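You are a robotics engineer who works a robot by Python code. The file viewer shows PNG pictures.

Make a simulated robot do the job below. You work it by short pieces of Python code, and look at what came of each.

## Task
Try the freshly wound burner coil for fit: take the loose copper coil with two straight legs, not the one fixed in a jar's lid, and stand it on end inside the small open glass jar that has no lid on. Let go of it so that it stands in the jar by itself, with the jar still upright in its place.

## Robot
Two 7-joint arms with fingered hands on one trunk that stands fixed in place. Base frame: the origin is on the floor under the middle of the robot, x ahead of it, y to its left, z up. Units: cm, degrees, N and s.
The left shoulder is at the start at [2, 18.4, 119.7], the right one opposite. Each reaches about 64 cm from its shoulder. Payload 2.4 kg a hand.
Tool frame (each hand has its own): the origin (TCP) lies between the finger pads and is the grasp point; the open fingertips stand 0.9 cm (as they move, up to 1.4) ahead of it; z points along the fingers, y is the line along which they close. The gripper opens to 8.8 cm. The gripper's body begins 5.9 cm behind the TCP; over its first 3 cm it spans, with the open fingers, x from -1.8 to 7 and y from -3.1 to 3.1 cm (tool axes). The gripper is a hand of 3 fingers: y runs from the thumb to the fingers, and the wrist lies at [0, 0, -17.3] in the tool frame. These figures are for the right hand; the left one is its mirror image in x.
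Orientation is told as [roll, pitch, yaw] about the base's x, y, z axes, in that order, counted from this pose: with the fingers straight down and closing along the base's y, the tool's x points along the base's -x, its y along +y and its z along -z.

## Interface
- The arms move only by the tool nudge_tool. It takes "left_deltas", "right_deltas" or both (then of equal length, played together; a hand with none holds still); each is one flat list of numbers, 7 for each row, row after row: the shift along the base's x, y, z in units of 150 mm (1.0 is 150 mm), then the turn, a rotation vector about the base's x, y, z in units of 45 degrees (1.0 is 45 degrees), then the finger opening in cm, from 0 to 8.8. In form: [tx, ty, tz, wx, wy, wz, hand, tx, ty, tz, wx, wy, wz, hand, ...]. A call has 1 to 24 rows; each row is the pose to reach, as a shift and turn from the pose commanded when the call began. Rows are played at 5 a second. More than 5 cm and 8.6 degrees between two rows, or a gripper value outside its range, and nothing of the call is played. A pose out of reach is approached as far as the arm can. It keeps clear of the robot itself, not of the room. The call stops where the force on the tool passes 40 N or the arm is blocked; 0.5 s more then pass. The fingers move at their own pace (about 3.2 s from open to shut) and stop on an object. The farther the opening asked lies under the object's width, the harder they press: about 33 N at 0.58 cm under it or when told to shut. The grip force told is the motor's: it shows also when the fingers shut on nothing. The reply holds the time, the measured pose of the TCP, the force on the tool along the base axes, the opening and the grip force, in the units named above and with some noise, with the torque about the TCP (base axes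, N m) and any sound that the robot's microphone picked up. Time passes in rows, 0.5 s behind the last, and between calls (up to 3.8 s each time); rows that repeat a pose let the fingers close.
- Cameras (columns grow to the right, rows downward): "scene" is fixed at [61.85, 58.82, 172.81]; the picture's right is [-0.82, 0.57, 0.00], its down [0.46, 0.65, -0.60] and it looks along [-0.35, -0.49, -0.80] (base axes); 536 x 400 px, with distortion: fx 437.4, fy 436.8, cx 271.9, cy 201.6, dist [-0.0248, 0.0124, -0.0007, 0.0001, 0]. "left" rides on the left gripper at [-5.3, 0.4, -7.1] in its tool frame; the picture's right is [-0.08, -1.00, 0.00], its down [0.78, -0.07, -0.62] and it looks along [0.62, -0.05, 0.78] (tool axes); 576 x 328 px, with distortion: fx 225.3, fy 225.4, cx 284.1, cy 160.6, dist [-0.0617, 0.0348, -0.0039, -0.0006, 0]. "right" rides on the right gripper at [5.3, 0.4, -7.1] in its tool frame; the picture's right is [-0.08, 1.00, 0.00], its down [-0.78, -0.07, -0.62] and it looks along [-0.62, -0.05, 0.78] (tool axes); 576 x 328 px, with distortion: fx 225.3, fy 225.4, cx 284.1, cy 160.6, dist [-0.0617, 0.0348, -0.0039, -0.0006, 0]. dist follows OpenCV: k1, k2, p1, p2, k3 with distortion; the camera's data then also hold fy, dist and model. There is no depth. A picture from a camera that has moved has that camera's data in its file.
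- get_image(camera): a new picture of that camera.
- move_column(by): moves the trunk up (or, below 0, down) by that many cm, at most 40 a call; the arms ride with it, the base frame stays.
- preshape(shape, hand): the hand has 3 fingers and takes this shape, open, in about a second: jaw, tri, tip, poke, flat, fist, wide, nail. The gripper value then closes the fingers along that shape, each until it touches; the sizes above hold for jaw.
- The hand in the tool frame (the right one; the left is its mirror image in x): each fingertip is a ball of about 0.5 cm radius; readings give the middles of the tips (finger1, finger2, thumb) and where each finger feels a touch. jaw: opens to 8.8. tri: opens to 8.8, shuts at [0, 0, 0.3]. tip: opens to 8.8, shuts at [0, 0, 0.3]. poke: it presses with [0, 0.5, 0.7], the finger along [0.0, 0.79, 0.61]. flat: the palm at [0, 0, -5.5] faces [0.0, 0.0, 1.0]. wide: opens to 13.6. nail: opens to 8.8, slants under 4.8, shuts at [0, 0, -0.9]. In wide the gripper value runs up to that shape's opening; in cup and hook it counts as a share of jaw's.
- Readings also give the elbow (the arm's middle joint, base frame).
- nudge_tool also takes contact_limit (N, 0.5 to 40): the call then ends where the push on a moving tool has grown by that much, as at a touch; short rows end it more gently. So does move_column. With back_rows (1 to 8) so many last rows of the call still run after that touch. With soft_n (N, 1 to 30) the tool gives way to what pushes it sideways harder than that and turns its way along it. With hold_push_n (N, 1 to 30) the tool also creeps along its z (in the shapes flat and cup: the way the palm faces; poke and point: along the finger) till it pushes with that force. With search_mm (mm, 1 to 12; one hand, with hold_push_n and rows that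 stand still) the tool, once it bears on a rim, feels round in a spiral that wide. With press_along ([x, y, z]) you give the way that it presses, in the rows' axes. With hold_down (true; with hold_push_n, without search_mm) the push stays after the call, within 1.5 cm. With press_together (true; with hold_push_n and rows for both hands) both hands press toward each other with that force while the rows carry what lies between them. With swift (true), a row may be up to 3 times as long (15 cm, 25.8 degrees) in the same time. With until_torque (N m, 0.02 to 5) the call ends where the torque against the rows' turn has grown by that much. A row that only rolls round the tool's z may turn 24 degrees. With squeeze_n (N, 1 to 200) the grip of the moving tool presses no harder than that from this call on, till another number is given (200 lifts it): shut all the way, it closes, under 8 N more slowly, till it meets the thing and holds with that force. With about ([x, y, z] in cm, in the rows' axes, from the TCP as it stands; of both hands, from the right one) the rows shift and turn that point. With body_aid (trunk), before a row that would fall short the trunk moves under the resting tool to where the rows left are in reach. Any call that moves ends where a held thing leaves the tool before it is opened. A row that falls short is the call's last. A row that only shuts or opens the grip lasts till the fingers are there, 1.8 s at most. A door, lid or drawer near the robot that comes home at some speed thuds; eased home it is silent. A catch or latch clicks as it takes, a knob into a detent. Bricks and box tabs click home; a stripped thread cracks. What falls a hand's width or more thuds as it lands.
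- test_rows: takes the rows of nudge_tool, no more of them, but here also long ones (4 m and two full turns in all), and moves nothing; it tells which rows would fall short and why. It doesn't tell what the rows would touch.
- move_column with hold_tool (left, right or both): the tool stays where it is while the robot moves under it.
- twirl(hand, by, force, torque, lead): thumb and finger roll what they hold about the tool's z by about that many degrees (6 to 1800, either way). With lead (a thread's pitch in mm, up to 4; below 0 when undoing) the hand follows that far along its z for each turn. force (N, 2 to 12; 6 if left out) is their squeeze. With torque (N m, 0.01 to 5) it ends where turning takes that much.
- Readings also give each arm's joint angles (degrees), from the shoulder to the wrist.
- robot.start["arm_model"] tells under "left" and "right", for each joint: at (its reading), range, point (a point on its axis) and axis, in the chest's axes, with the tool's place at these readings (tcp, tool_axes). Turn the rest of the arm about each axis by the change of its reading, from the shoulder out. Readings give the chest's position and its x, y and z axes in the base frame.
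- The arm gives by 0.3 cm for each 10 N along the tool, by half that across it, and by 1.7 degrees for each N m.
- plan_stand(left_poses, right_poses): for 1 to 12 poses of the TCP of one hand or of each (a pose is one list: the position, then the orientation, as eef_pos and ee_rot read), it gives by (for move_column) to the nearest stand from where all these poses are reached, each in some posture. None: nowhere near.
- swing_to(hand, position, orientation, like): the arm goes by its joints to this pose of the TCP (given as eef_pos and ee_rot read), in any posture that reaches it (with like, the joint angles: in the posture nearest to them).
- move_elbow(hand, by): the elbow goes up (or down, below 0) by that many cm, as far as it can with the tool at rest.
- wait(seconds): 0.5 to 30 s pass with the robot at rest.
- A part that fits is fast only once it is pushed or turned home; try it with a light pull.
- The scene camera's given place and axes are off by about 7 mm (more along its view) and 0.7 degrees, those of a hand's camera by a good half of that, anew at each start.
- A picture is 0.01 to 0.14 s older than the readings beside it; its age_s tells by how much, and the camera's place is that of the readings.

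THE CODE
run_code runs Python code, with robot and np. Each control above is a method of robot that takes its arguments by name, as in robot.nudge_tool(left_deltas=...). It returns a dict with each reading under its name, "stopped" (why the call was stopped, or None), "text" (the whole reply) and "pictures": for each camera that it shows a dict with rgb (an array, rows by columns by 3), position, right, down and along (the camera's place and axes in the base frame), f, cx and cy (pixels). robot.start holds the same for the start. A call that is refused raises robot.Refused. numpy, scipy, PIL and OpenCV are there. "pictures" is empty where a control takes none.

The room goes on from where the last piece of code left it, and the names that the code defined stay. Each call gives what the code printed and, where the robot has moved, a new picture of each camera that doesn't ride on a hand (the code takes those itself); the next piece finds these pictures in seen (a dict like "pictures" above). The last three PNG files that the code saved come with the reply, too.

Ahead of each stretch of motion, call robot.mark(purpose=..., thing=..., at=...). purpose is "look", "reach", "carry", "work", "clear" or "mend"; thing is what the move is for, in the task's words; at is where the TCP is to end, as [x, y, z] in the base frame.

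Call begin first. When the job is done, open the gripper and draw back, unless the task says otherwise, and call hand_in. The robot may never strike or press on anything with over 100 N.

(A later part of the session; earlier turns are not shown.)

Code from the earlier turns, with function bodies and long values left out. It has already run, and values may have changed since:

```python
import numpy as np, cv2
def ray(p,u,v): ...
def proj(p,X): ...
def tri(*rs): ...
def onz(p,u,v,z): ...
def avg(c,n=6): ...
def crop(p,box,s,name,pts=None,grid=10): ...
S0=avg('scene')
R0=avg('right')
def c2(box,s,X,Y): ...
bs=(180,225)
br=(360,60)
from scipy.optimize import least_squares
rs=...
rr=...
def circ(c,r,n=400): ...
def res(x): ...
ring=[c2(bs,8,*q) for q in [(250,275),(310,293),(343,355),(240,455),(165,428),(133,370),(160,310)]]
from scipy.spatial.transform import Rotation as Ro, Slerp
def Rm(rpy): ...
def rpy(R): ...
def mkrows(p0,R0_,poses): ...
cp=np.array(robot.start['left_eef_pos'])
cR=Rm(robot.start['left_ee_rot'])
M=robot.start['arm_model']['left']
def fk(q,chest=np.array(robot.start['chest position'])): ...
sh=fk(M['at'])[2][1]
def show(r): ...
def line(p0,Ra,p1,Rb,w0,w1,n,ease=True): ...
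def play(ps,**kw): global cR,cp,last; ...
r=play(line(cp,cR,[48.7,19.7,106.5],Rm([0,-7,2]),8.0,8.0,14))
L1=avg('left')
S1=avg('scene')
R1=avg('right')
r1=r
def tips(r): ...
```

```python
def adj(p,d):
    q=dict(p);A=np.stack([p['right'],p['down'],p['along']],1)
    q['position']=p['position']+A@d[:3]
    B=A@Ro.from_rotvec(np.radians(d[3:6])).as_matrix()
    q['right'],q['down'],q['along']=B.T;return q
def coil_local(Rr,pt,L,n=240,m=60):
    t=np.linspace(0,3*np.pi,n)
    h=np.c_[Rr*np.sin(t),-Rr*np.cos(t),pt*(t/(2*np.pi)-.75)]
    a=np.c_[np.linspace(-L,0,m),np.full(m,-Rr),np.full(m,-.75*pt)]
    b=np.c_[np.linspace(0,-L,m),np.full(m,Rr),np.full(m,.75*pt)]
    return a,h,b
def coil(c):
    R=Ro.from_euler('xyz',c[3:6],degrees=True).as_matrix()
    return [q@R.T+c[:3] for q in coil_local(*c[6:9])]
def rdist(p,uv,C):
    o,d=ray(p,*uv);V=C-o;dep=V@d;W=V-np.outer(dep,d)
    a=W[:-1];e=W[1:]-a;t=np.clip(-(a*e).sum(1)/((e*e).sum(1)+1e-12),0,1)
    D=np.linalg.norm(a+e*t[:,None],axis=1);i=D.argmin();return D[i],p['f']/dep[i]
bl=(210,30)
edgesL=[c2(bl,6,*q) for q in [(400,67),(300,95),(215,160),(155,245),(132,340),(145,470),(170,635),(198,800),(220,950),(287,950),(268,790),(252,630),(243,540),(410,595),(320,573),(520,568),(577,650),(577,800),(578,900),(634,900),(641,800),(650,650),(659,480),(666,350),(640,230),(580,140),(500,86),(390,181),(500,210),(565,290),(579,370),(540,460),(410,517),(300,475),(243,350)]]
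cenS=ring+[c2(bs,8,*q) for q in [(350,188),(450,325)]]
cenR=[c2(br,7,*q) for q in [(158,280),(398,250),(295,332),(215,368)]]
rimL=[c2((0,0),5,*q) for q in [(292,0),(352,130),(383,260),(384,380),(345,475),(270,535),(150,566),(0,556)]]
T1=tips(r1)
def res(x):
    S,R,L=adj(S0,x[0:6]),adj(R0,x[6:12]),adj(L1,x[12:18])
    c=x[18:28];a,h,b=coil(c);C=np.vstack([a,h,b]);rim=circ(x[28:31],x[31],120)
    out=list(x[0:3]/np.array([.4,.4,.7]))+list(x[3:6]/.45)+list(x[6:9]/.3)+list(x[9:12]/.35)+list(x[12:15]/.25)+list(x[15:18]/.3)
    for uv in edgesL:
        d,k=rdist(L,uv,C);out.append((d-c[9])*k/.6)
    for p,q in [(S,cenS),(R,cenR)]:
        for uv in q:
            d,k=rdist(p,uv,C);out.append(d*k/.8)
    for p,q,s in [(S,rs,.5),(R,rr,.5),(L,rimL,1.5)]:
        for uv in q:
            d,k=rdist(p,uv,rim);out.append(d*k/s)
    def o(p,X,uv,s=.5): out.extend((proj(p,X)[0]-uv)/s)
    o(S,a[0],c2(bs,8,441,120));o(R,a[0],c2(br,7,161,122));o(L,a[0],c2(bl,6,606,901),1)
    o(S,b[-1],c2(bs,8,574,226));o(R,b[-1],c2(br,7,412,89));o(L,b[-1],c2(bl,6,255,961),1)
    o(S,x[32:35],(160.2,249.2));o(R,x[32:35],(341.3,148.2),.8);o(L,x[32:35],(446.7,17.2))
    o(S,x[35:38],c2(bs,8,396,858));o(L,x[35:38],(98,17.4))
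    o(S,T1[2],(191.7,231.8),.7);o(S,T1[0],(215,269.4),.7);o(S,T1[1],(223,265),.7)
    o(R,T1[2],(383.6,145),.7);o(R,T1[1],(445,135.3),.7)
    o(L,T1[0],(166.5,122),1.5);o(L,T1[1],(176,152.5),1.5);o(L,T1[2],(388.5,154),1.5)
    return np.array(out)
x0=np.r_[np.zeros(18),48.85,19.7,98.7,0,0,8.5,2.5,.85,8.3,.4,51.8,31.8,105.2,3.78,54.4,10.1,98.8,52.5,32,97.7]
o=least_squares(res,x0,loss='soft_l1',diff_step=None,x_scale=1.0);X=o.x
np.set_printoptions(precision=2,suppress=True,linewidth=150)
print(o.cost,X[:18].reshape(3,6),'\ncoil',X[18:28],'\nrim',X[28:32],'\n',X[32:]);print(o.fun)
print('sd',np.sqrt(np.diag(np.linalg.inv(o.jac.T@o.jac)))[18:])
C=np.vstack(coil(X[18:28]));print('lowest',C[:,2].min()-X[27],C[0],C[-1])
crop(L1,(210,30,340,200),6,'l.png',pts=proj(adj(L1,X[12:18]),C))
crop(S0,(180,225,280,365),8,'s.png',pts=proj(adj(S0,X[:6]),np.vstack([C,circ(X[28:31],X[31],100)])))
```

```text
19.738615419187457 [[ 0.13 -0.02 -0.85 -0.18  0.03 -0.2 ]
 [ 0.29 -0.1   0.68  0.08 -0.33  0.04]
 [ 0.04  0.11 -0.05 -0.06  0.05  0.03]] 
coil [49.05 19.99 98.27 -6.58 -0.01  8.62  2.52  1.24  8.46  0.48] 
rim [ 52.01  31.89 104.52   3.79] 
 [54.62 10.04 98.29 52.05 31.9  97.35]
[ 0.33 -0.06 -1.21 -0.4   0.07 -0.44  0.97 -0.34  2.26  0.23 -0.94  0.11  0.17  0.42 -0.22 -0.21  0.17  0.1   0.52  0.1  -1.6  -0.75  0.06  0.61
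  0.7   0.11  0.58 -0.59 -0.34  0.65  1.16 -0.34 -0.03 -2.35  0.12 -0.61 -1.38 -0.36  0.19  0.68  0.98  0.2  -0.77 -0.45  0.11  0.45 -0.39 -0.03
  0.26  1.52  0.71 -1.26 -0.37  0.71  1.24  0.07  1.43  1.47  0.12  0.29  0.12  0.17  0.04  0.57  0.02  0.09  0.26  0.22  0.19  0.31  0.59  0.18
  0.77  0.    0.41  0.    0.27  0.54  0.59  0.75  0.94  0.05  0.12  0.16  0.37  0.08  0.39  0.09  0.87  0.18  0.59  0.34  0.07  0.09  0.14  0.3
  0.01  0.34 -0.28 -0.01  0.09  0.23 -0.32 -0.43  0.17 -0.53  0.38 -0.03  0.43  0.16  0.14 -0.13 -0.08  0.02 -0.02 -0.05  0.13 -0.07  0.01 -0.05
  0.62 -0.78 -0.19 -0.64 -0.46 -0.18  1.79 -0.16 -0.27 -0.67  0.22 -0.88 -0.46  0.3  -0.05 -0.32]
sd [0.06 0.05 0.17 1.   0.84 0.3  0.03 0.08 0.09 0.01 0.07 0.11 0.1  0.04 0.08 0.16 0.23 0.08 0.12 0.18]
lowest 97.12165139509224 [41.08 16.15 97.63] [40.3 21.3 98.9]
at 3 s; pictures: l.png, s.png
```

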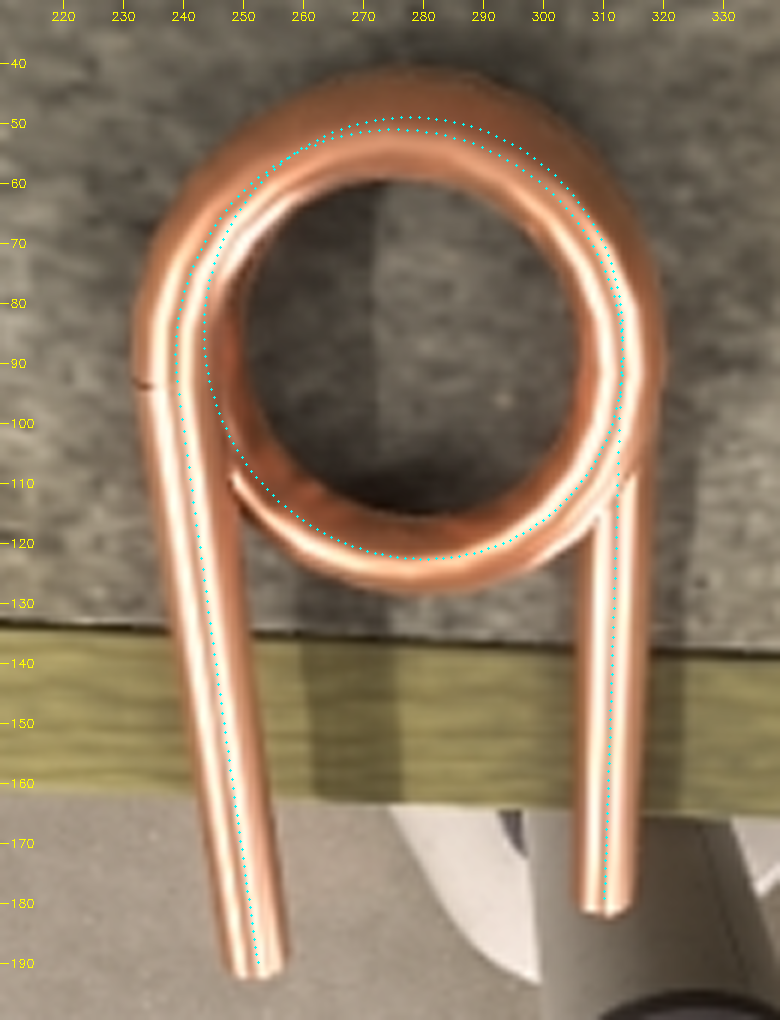

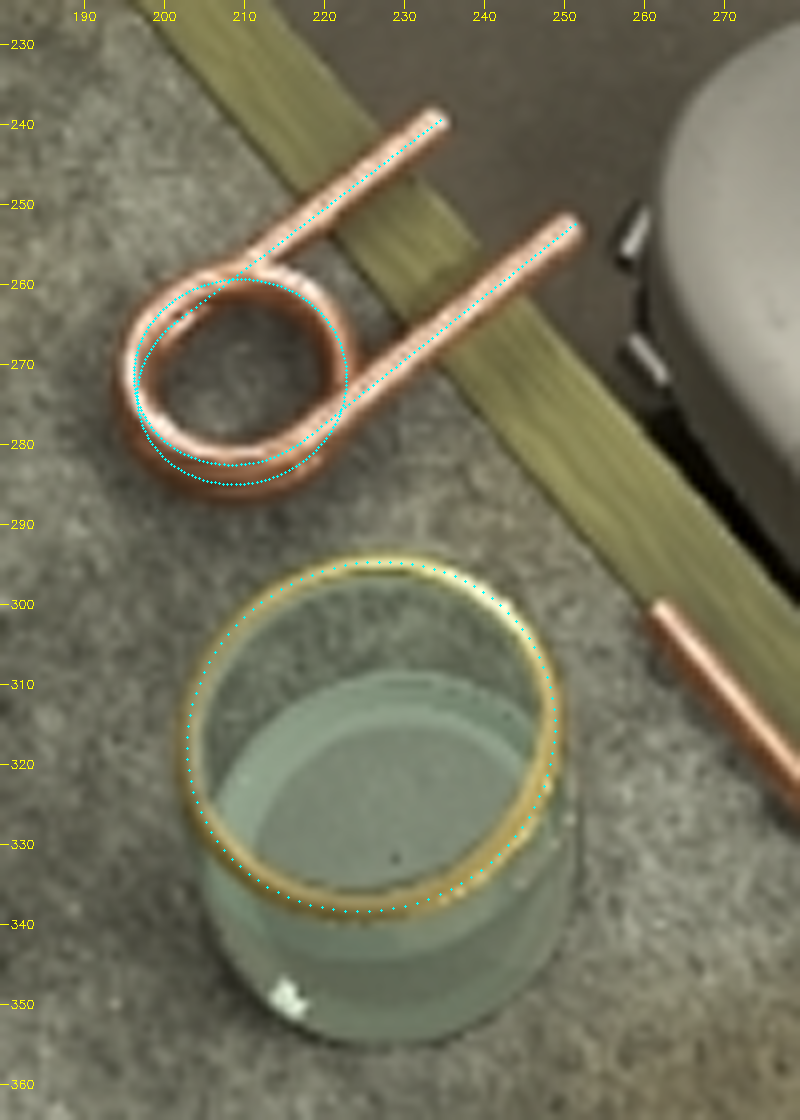

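```python
robot.mark(purpose='reach',thing='loose copper coil',at=[49.5,20.05,98.65])
r=play(line(cp,cR,[49.5,20.08,98.72],Rm([0,-7,2.5]),7.6,7.6,7))
L2=avg('left');S2=avg('scene');r2=r
print(tips(r))
crop(L2,(0,0,576,328),2,'l.png',grid=50,pts=proj(adj(L2,X[12:18]),np.vstack([C,tips(r)])))
crop(S2,(150,210,280,340),7,'s.png',pts=proj(adj(S2,X[:6]),tips(r)))
```

```text
stopped None t 5.0
  left_eef_pos [49.41, 19.97, 98.77]
  left_ee_rot [-0.1, -7.2, 2.3]
  left_contact_force [-0.9, -0.3, 0.1]
  left_wrist_torque [-0.01, -0.02, 0.0]
  left_width 7.64
  left_grip_force 0.0
  left_fingertips [[-0.85, 4.3, 0.4], [0.85, 4.33, 0.39], [0.06, -4.38, 0.32]]
  left_joint angles [100.7, -5.0, -23.6, 35.4, 27.2, -61.4, 81.9]
  left_elbow [26.09, 17.5, 121.78]
  chest position [0.04, -0.12, 119.71]
  left joints allow a turn about the tool's z of [270.0, -90.0]
[[50.13 24.3  98.47]
 [48.44 24.26 98.27]
 [49.57 15.59 98.45]]
at 5 s; pictures: scene, l.png, s.png
```

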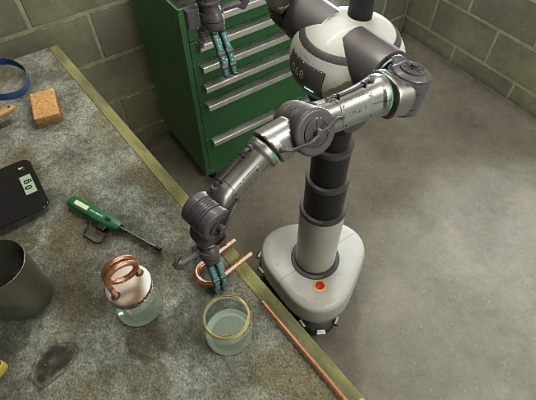

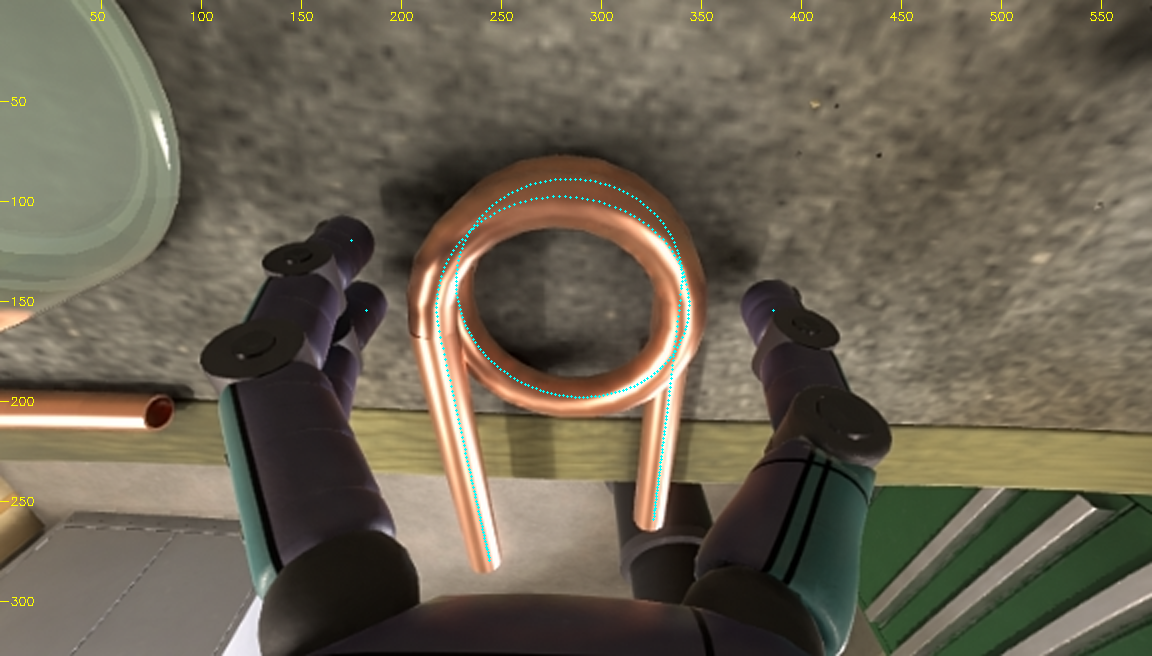

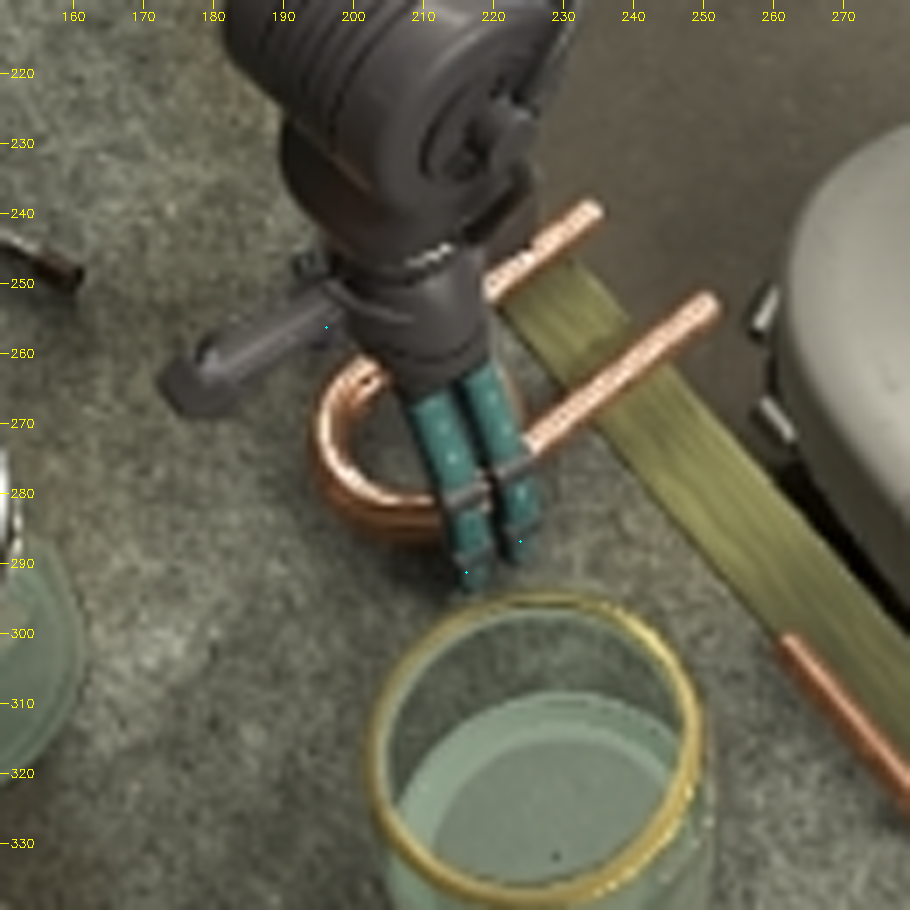

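```python
g=cp+np.array([0.03,0.05,-0.12])
r=play([(g,cR,4.5)]*5,squeeze_n=20)
L3=avg('left');S3=avg('scene');r3=r
print(r['text'])
crop(L3,(130,50,450,310),3,'l.png',grid=50,pts=proj(adj(L3,X[12:18]),np.vstack([C,tips(r)])))
```

```text
stopped None t 6.5
  left_eef_pos [49.28, 20.02, 98.5]
  left_ee_rot [-0.2, -7.2, 2.3]
  left_contact_force [0.2, 0.0, -0.4]
  left_wrist_torque [0.05, 0.03, 0.02]
  left_width 4.5
  left_grip_force 14.2
  left_fingertips [[-0.85, 2.41, 0.28], [0.79, 3.04, 0.27], [-0.03, -3.07, 0.3]]
  left_joint angles [100.7, -4.9, -23.6, 35.5, 27.3, -61.3, 81.8]
  left_elbow [26.06, 17.57, 121.45]
  chest position [0.04, -0.12, 119.71]
  left_mean force [0.14, -0.2, 0.09]
  left_touch [[-0.72, 2.34, 0.09], [0.81, 3.01, 0.2], [0.13, -2.87, -0.13]]
  right_mean force [0.18, 0.14, 0.15]
  left joints allow a turn about the tool's z of [270.0, -90.0]
time: 6.5
left_eef_pos: [49.28, 20.02, 98.5]
left_ee_rot: [-0.2, -7.2, 2.3]
left_contact_force: [0.2, 0.0, -0.4]
left_mean force: [0.14, -0.2, 0.09]
left_wrist_torque: [0.05, 0.03, 0.02]
left_width: 4.5
left_grip_force: 14.2
left_shape: jaw
left_fingertips: [[-0.85, 2.41, 0.28], [0.79, 3.04, 0.27], [-0.03, -3.07, 0.3]]
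left_touch: [[-0.72, 2.34, 0.09], [0.81, 3.01, 0.2], [0.13, -2.87, -0.13]]
left_joint angles: [100.7, -4.9, -23.6, 35.5, 27.3, -61.3, 81.8]
left_elbow: [26.06, 17.57, 121.45]
right_eef_pos: [32.68, 0.45, 128.74]
right_ee_rot: [0.1, 0.0, 0.0]
right_contact_force: [0.3, 0.4, 0.4]
right_mean force: [0.18, 0.14, 0.15]
right_wrist_torque: [0.05, 0.03, 0.01]
right_width: 8.82
right_grip_force: 0.0
right_shape: jaw
right_fingertips: [[0.8, 4.94, 0.39], [-0.8, 4.96, 0.37], [0.0, -5.0, 0.35]]
right_joint angles: [147.3, -10.2, 45.4, 44.9, -16.8, -104.1, -50.3]
right_elbow: [15.89, -12.31, 137.98]
left joints allow a turn about the tool's z of: [270.0, -90.0]
trunk travel left (down, up): [-41.0, 42.0]
chest position: [0.04, -0.12, 119.71]
chest axes: [[1.0, 0.0, -0.0003], [0.0, 1.0, -0.0001], [0.0003, 0.0001, 1.0]]
at 6 s; pictures: scene, l.png
```

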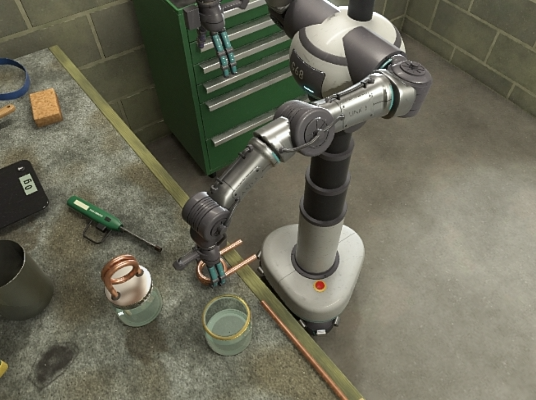

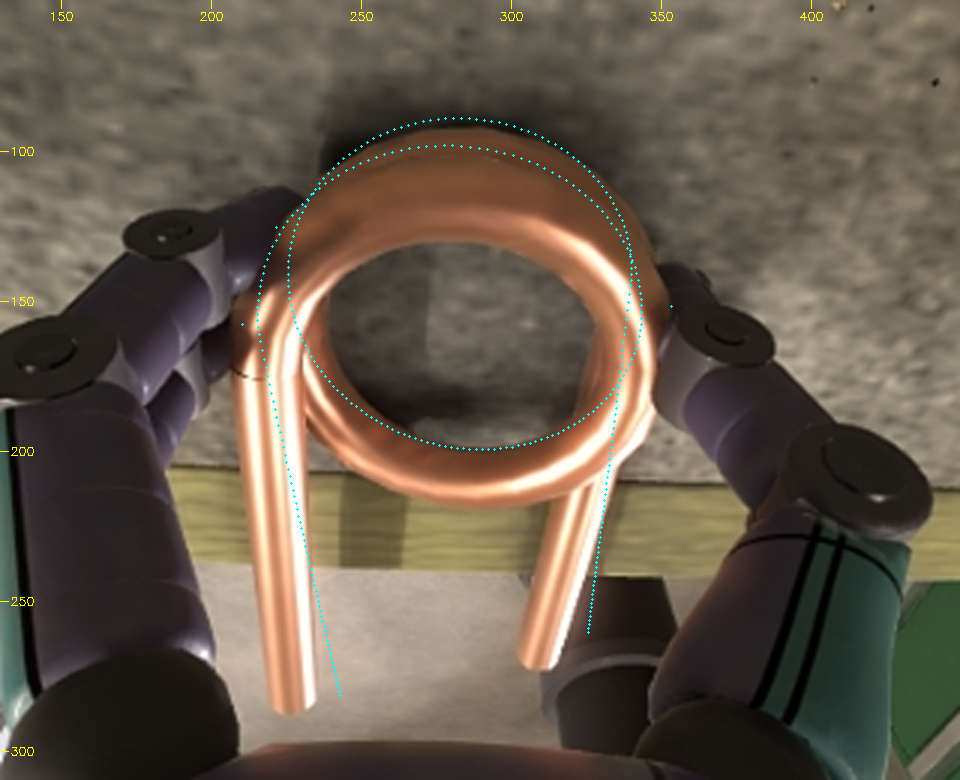

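```python
crop(L3,(190,80,370,300),5,'l.png')
crop(S3,(170,210,280,320),8,'s.png')
R3=avg('right');crop(R3,(360,50,470,150),8,'r.png')
```

```text
at 6 s; pictures: l.png, s.png, r.png
```

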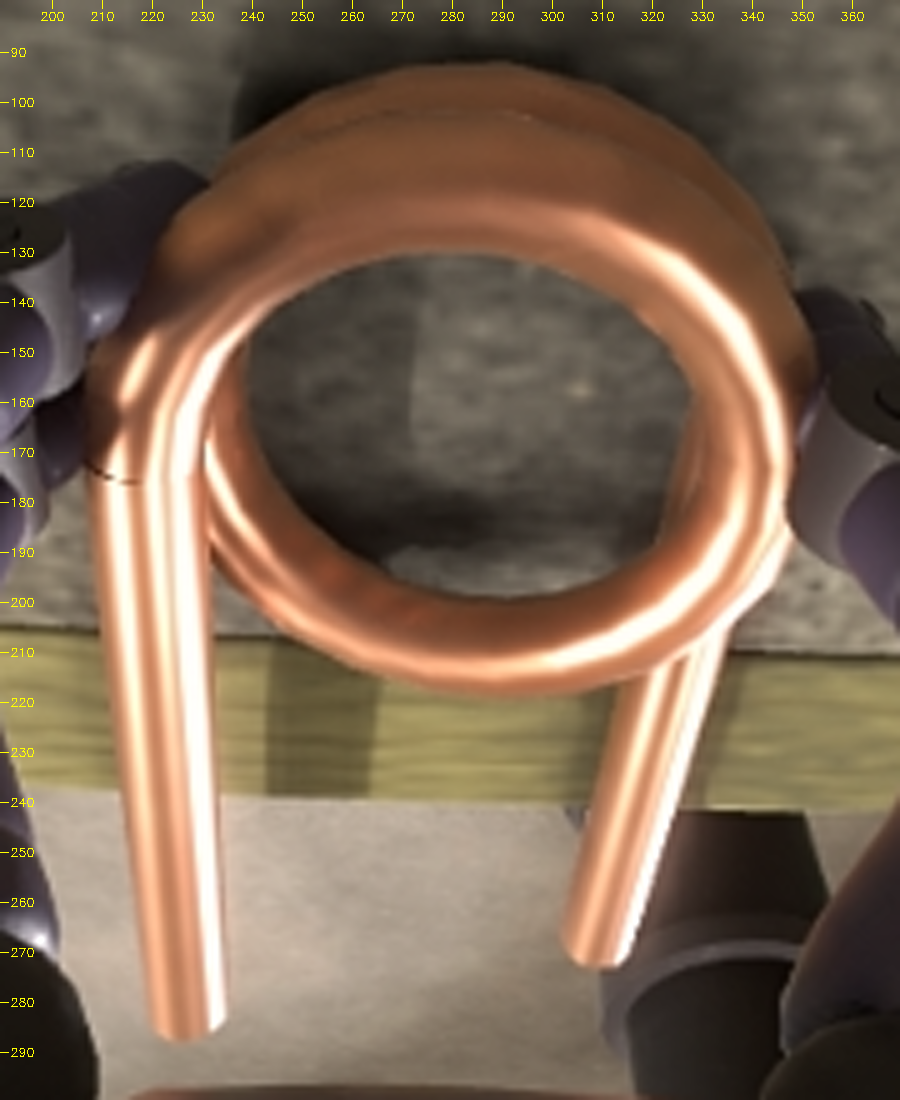

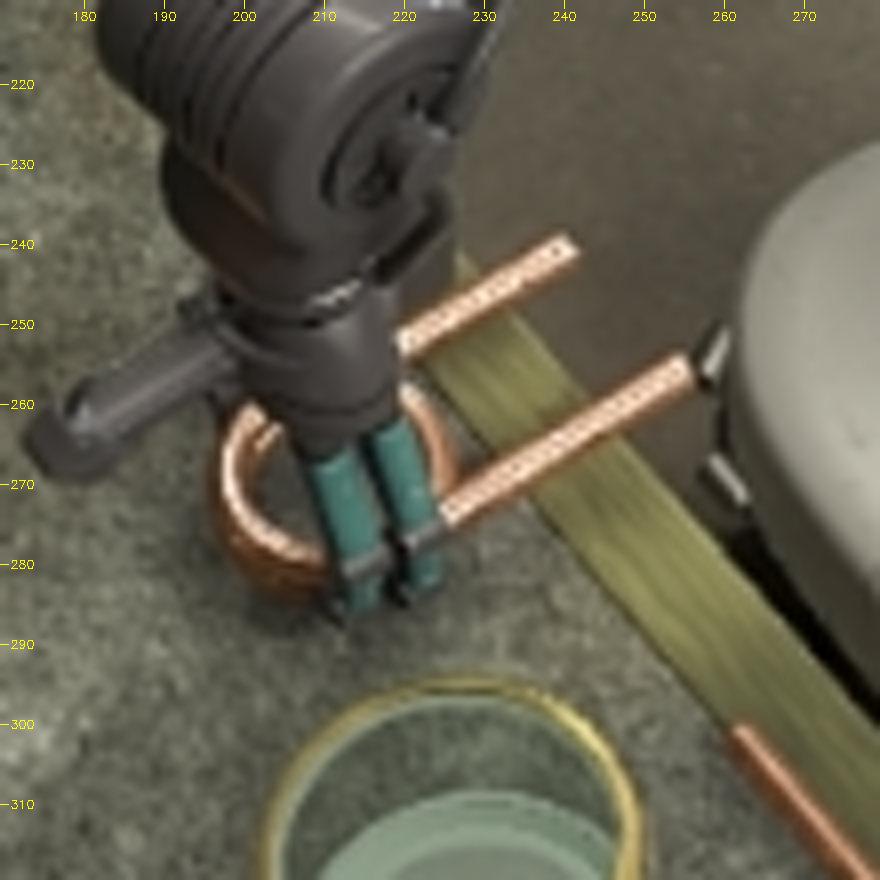

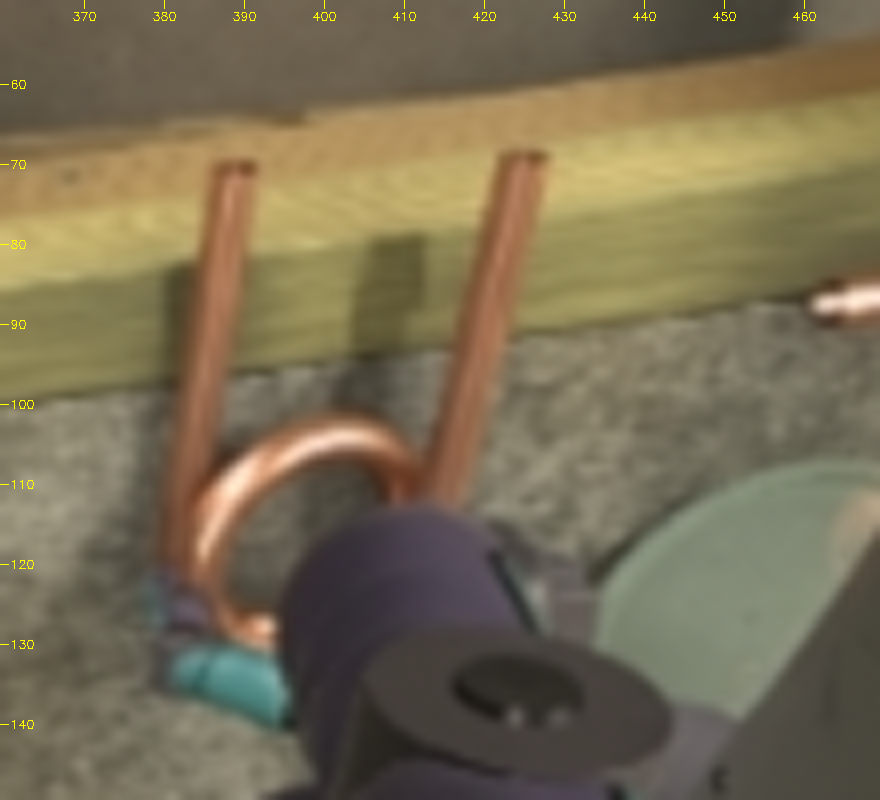

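```python
def fitcoil(c0,edges,tipsAB):
    def res(x):
        c=np.r_[x,X[24:28]];a,h,b=coil(c);C=np.vstack([a,h,b]);out=[]
        for p,q,rad,s in edges:
            for uv in q:
                d,k=rdist(p,uv,C);out.append((d-rad)*k/s)
        for p,A,B,s in tipsAB:
            if A is not None: out.extend((proj(p,a[0])[0]-A)/s)
            if B is not None: out.extend((proj(p,b[-1])[0]-B)/s)
        return np.array(out)
    o=least_squares(res,c0,loss='soft_l1');print('cost',o.cost,o.fun);return np.r_[o.x,X[24:28]]
def inhand(c,r):
    R=Rm(r['left_ee_rot']);p=np.array(r['left_eef_pos'])
    return R.T@(c[:3]-p),R.T@Ro.from_euler('xyz',c[3:6],degrees=True).as_matrix()
aL=lambda p:adj(p,X[12:18]);aS=lambda p:adj(p,X[:6]);aR=lambda p:adj(p,X[6:12])
b=(190,80)
e=[c2(b,5,*q) for q in [(480,62),(330,92),(220,178),(640,105),(760,225),(86,470),(105,700),(145,990),(226,990),(213,650),(510,697),(350,668),(650,670),(610,720),(565,930),(640,915),(710,700),(450,252),(600,285),(510,596),(330,550),(245,400)]]
c3=fitcoil(X[18:24]+[-.5,0,0,0,0,-5],[(aL(L3),e,X[27],1.5)],[(aL(L3),c2(b,5,597,948),c2(b,5,187,1018),2),(aS(S3),c2((170,210),8,572,244),c2((170,210),8,688,367),.5),(aR(R3),c2((360,50),8,235,168),c2((360,50),8,525,157),.5)])
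print(c3);print(*inhand(c3,r3),sep='\n');print(tips(r3))
C3=np.vstack(coil(c3))
for t in tips(r3):
    d=np.linalg.norm(C3-t,axis=1)
    idx=[i for i in range(1,len(d)-1) if d[i]<d[i-1] and d[i]<=d[i+1] and d[i]<1.6]
    print([(round(d[i],2),(t-C3[i]).round(2)) for i in idx])
```

```text
cost 4.849434006995379 [ 0.26 -0.1  -1.12  0.09 -0.75 -0.26  0.53 -0.13 -0.14  0.1  -0.5   0.1  -2.76  0.69 -0.08 -0.59 -0.15  0.51 -0.22  0.73 -0.88 -0.23  0.11 -0.47
  0.14 -0.03 -0.03  0.38  0.22 -0.68  0.37 -0.52  0.26 -0.2 ]
[48.45 19.88 98.3  -6.67 -0.42  1.61  2.52  1.24  8.46  0.48]
[ 0.85 -0.11  0.09]
[[-0.99  0.   -0.12]
 [-0.01  0.99  0.11]
 [ 0.12  0.11 -0.99]]
[[50.06 22.46 98.32]
 [48.41 23.03 98.12]
 [49.47 16.95 98.22]]
[(np.float64(0.89), array([0.29, 0.5 , 0.67])), (np.float64(0.73), array([ 0.27,  0.38, -0.56]))]
[(np.float64(0.81), array([0.06, 0.69, 0.42])), (np.float64(0.97), array([-0.06,  0.54, -0.8 ]))]
[(np.float64(1.13), array([ 0.94, -0.31,  0.54])), (np.float64(0.7), array([ 0.16, -0.47,  0.49])), (np.float64(0.97), array([ 0.21, -0.6 , -0.74]))]
at 6 s; pictures: none, as the robot has not moved
```

```python
robot.mark(purpose='carry',thing='loose copper coil',at=[52.7,32.0,106.8])
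r=play(line(cp,cR,cp+[-0.1,0,3.0],cR,4.5,4.5,4))
L4=avg('left');r4=r
tc,Rc=inhand(c3,r3)
def coilw(p,R,tc,Rc): return np.vstack(coil_local(*X[24:27]))@(R@Rc).T+p+R@tc
def cur(r): return np.array(r['left_eef_pos']),Rm(r['left_ee_rot'])
crop(L4,(190,80,370,300),5,'l.png',pts=e)
```

```text
stopped None t 7.8
  left_eef_pos [49.4, 20.08, 101.57]
  left_ee_rot [-0.1, -7.2, 2.3]
  left_contact_force [-0.1, 0.3, -0.4]
  left_wrist_torque [0.0, 0.0, 0.0]
  left_width 4.61
  left_grip_force 5.7
  left_fingertips [[-0.85, 2.41, 0.28], [0.79, 3.04, 0.27], [0.07, -3.13, 0.28]]
  left_joint angles [105.6, -5.3, -23.6, 37.9, 26.9, -63.8, 81.4]
  left_elbow [25.32, 17.12, 123.72]
  chest position [0.05, -0.12, 119.71]
  left_touch [[-0.52, 2.1, 0.07], [0.88, 2.62, 0.15], [0.08, -2.85, -0.11]]
  left joints allow a turn about the tool's z of [270.0, -90.0]
at 8 s; pictures: scene, l.png
```

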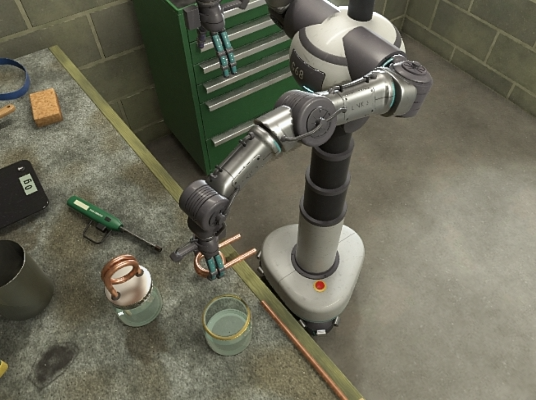

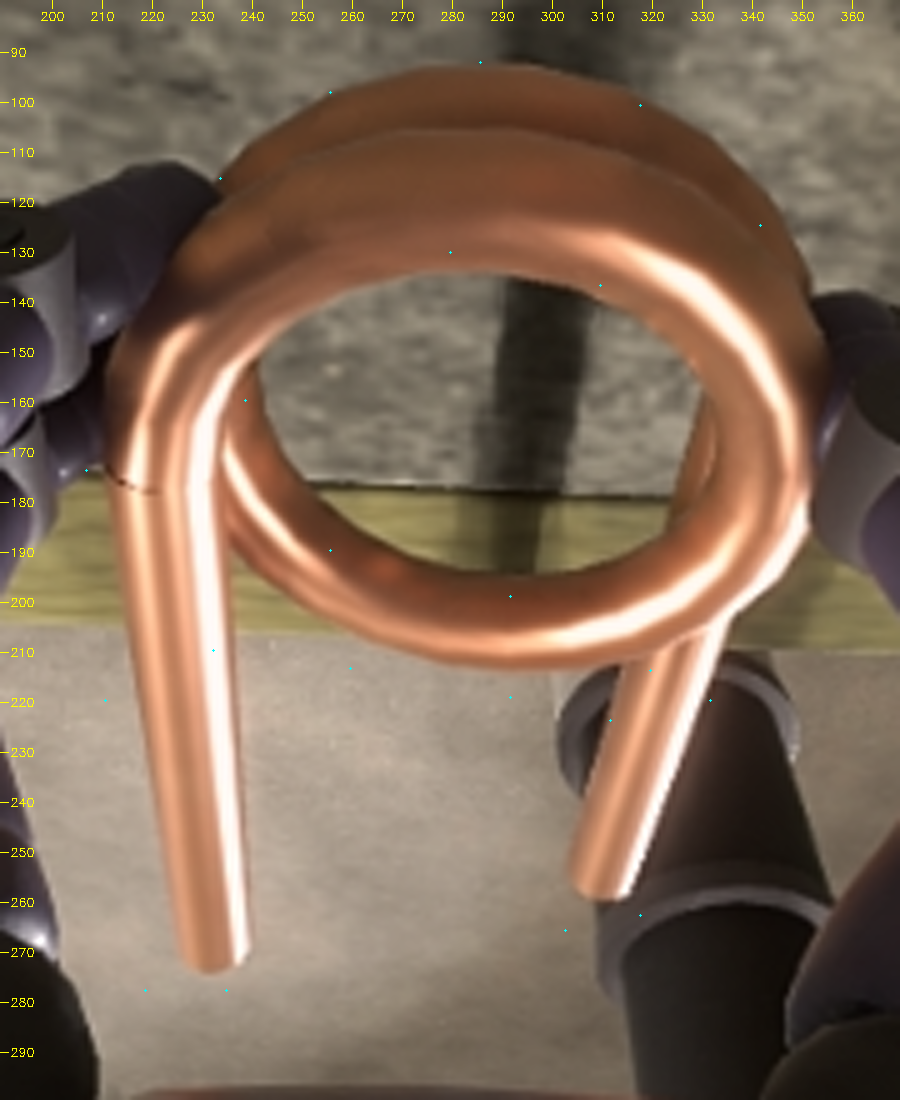

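```python
e=[c2(b,5,*q) for q in [(490,65),(340,95),(650,105),(775,225),(105,470),(135,700),(178,930),(251,930),(238,650),(530,670),(380,645),(670,640),(610,720),(568,865),(640,850),(710,680),(460,270),(610,297),(520,575),(350,535),(260,400),(460,128)]]
c4=fitcoil(c3[:6]+[0,0,3,0,-6,0],[(aL(L4),e,X[27],1.5)],[(aL(L4),c2(b,5,600,880),c2(b,5,215,951),2)])
print(c4);tc,Rc=inhand(c4,r4);print(tc,Rc,sep='\n')
J=np.array([52.02,31.9]);zf=97.45;zr=104.7
def target(tc,Rc,foot,yaw,lean):
    # hand pose so that the legs' midpoint is at foot, coil axis leaning by 'lean' across the legs' line
    Rh=Rm([0,-90,yaw]);ax=Rh@Rc[:,0]
    a,h,b_=coil_local(*X[24:27]);ln=Rh@Rc@(b_[-1]-a[0]);ln[2]=0;ln/=np.linalg.norm(ln)
    n=np.cross(ln,[0,0,1]);want=np.cos(np.radians(lean))*np.array([0,0,1.])+np.sin(np.radians(lean))*n
    v=np.cross(ax,want);Rh=Ro.from_rotvec(v/np.linalg.norm(v)*np.arcsin(np.linalg.norm(v))).as_matrix()@Rh
    return np.array(foot)-Rh@(tc+Rc@np.array([-X[26],0,0])),Rh
pT,RT=target(tc,Rc,[*J,zr+1.8],15,4);print(pT,RT)
def carry(p0,Ra,p1,Rb,n,w):
    sl=Slerp([0,1],Ro.from_matrix([Ra,Rb]));out=[]
    c1=p0+[-0.5,0,12];c2_=p1+[-1.5,-9,0.8]
    for i in range(1,n+1):
        t=i/n;s=t*t*(3-2*t)
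        out.append(((1-s)**3*p0+3*s*(1-s)**2*c1+3*s*s*(1-s)*c2_+s**3*p1,sl(s).as_matrix(),w))
    return out
ps=carry(cp,cR,pT,RT,20,4.1)
for p,R,w in ps:
    W=coilw(p,R,tc,Rc);rad=np.linalg.norm(W[:,:2]-J,axis=1)
    d=np.hypot(np.maximum(rad-4.3,0),np.maximum(W[:,2]-zr,0)).min()-.48
    print(p,round(W[:,2].min(),1),round(d,1))
print(robot.test_rows(left_deltas=mkrows(cp,cR,ps+[(pT-[0,0,9.2],RT,4.1),(pT-[7,2,7],RT,4.1)]))['text'])
```

```text
cost 12.225850172253137 [ 0.41  0.14  0.24 -0.35  0.17  0.51 -0.49 -0.16  0.34 -0.5  -0.38 -4.85 -0.14  0.11 -0.82  0.38  0.15 -0.48  0.44 -0.93 -0.34 -7.35  0.14 -0.48
  0.1   0.26]
[ 48.28  19.9  101.09  -5.39  -5.77   1.78   2.52   1.24   8.46   0.48]
[ 1.18 -0.13  0.33]
[[-1.   -0.01 -0.03]
 [-0.01  1.    0.09]
 [ 0.02  0.09 -1.  ]]
[ 52.22  32.28 116.12] [[-0.03 -0.26  0.96]
 [-0.04  0.97  0.26]
 [-1.   -0.03 -0.04]]
[ 49.42  20.13 101.86] 99.8 5.2
[ 49.39  20.14 102.59] 100.2 5.2
[ 49.36  20.17 103.69] 100.9 5.2
[ 49.35  20.24 105.07] 101.7 5.1
[ 49.35  20.37 106.61] 102.6 5.0
[ 49.4   20.6  108.21] 103.4 5.3
[ 49.49  20.94 109.78] 104.2 5.8
[ 49.64  21.42 111.25] 104.9 6.4
[ 49.83  22.05 112.55] 105.5 6.8
[ 50.07  22.83 113.66] 105.9 6.9
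[ 50.34  23.76 114.56] 106.3 6.1
[ 50.64  24.83 115.24] 106.5 4.9
[ 50.94  26.01 115.71] 106.6 3.6
[ 51.23  27.24 116.02] 106.6 2.5
[ 51.5   28.48 116.18] 106.6 1.9
[ 51.74  29.66 116.23] 106.6 1.6
[ 51.94  30.7  116.22] 106.6 1.4
[ 52.09  31.54 116.18] 106.5 1.4
[ 52.18  32.09 116.14] 106.5 1.3
[ 52.22  32.28 116.12] 106.5 1.3
every row is in reach
left fingertips at the last pose, as now bent (base frame): [[44.8, 32.7, 109.9], [44.6, 33.2, 108.3], [46.3, 27.2, 109.2]]
at 8 s; pictures: scene
```

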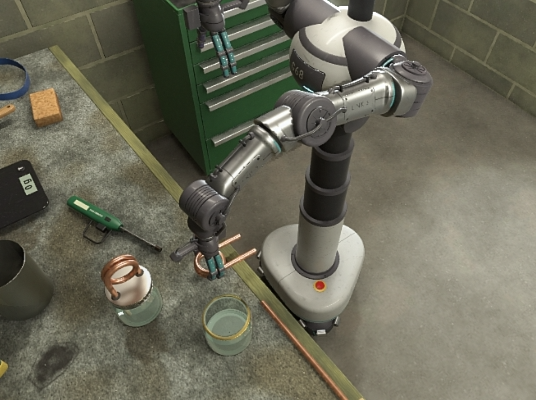

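```python
pT,RT=target(tc,Rc,[*J,zr+2.3],15,4)
ps=carry(cp,cR,pT,RT,22,4.15)
r=play(ps,squeeze_n=10)
L5=avg('left');S5=avg('scene');R5=avg('right');r5=r
W=coilw(*cur(r),tc,Rc);rim=circ(X[28:31],X[31],100)
crop(L5,(0,0,576,328),2,'l.png',grid=50,pts=proj(aL(L5),np.vstack([W,rim])))
crop(S5,(170,250,290,370),8,'s.png',pts=proj(aS(S5),np.vstack([W,rim])))
crop(R5,(400,80,576,260),5,'r.png',pts=proj(aR(R5),np.vstack([W,rim])))
```

```text
stopped None t 12.7
  left_eef_pos [52.22, 32.43, 116.68]
  left_ee_rot [-35.1, -87.2, 50.0]
  left_contact_force [-0.1, 0.7, -1.0]
  left_wrist_torque [0.01, 0.0, 0.0]
  left_width 4.49
  left_grip_force 9.7
  left_fingertips [[-0.78, 2.33, 0.38], [0.87, 2.91, 0.35], [-0.01, -3.11, 0.32]]
  left_joint angles [133.4, 30.4, 8.0, 95.7, -1.6, 51.0, 66.1]
  left_elbow [18.91, 30.16, 132.27]
  chest position [0.05, -0.11, 119.68]
  left_touch [[-0.61, 2.15, 0.22], [0.91, 2.77, 0.22], [0.05, -2.84, 0.05]]
  left joints allow a turn about the tool's z of [320.0, -200.0]
at 13 s; pictures: scene, l.png, s.png, r.png
```

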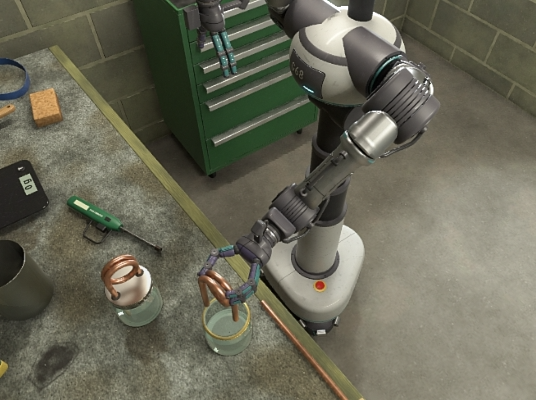

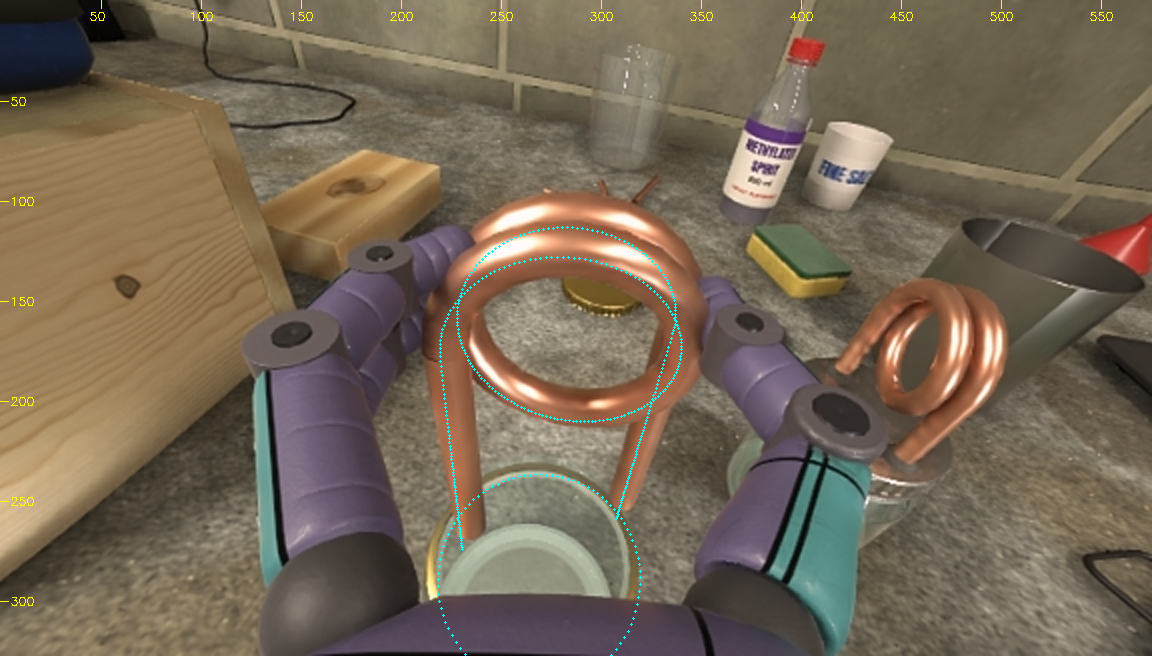

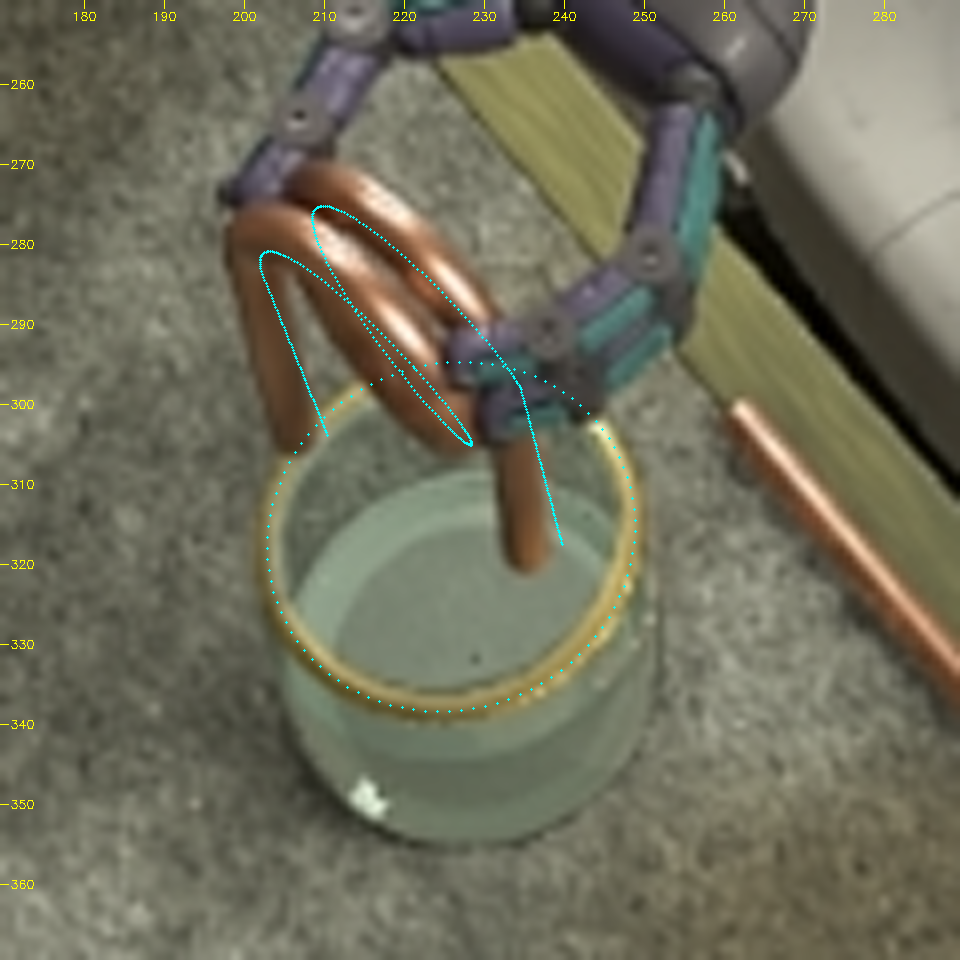

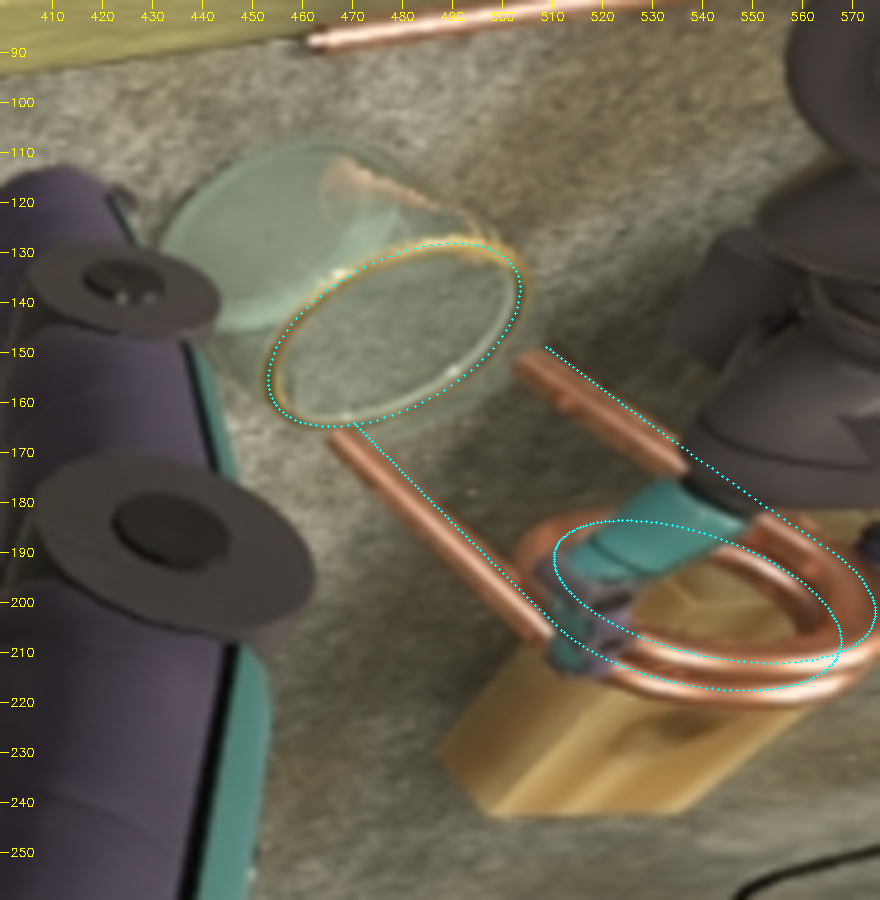

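```python
crop(L5,(190,85,370,305),5,'l.png')
crop(S5,(190,260,260,345),12,'s.png')
crop(R5,(440,115,530,185),12,'r.png')
```

```text
at 13 s; pictures: l.png, s.png, r.png
```

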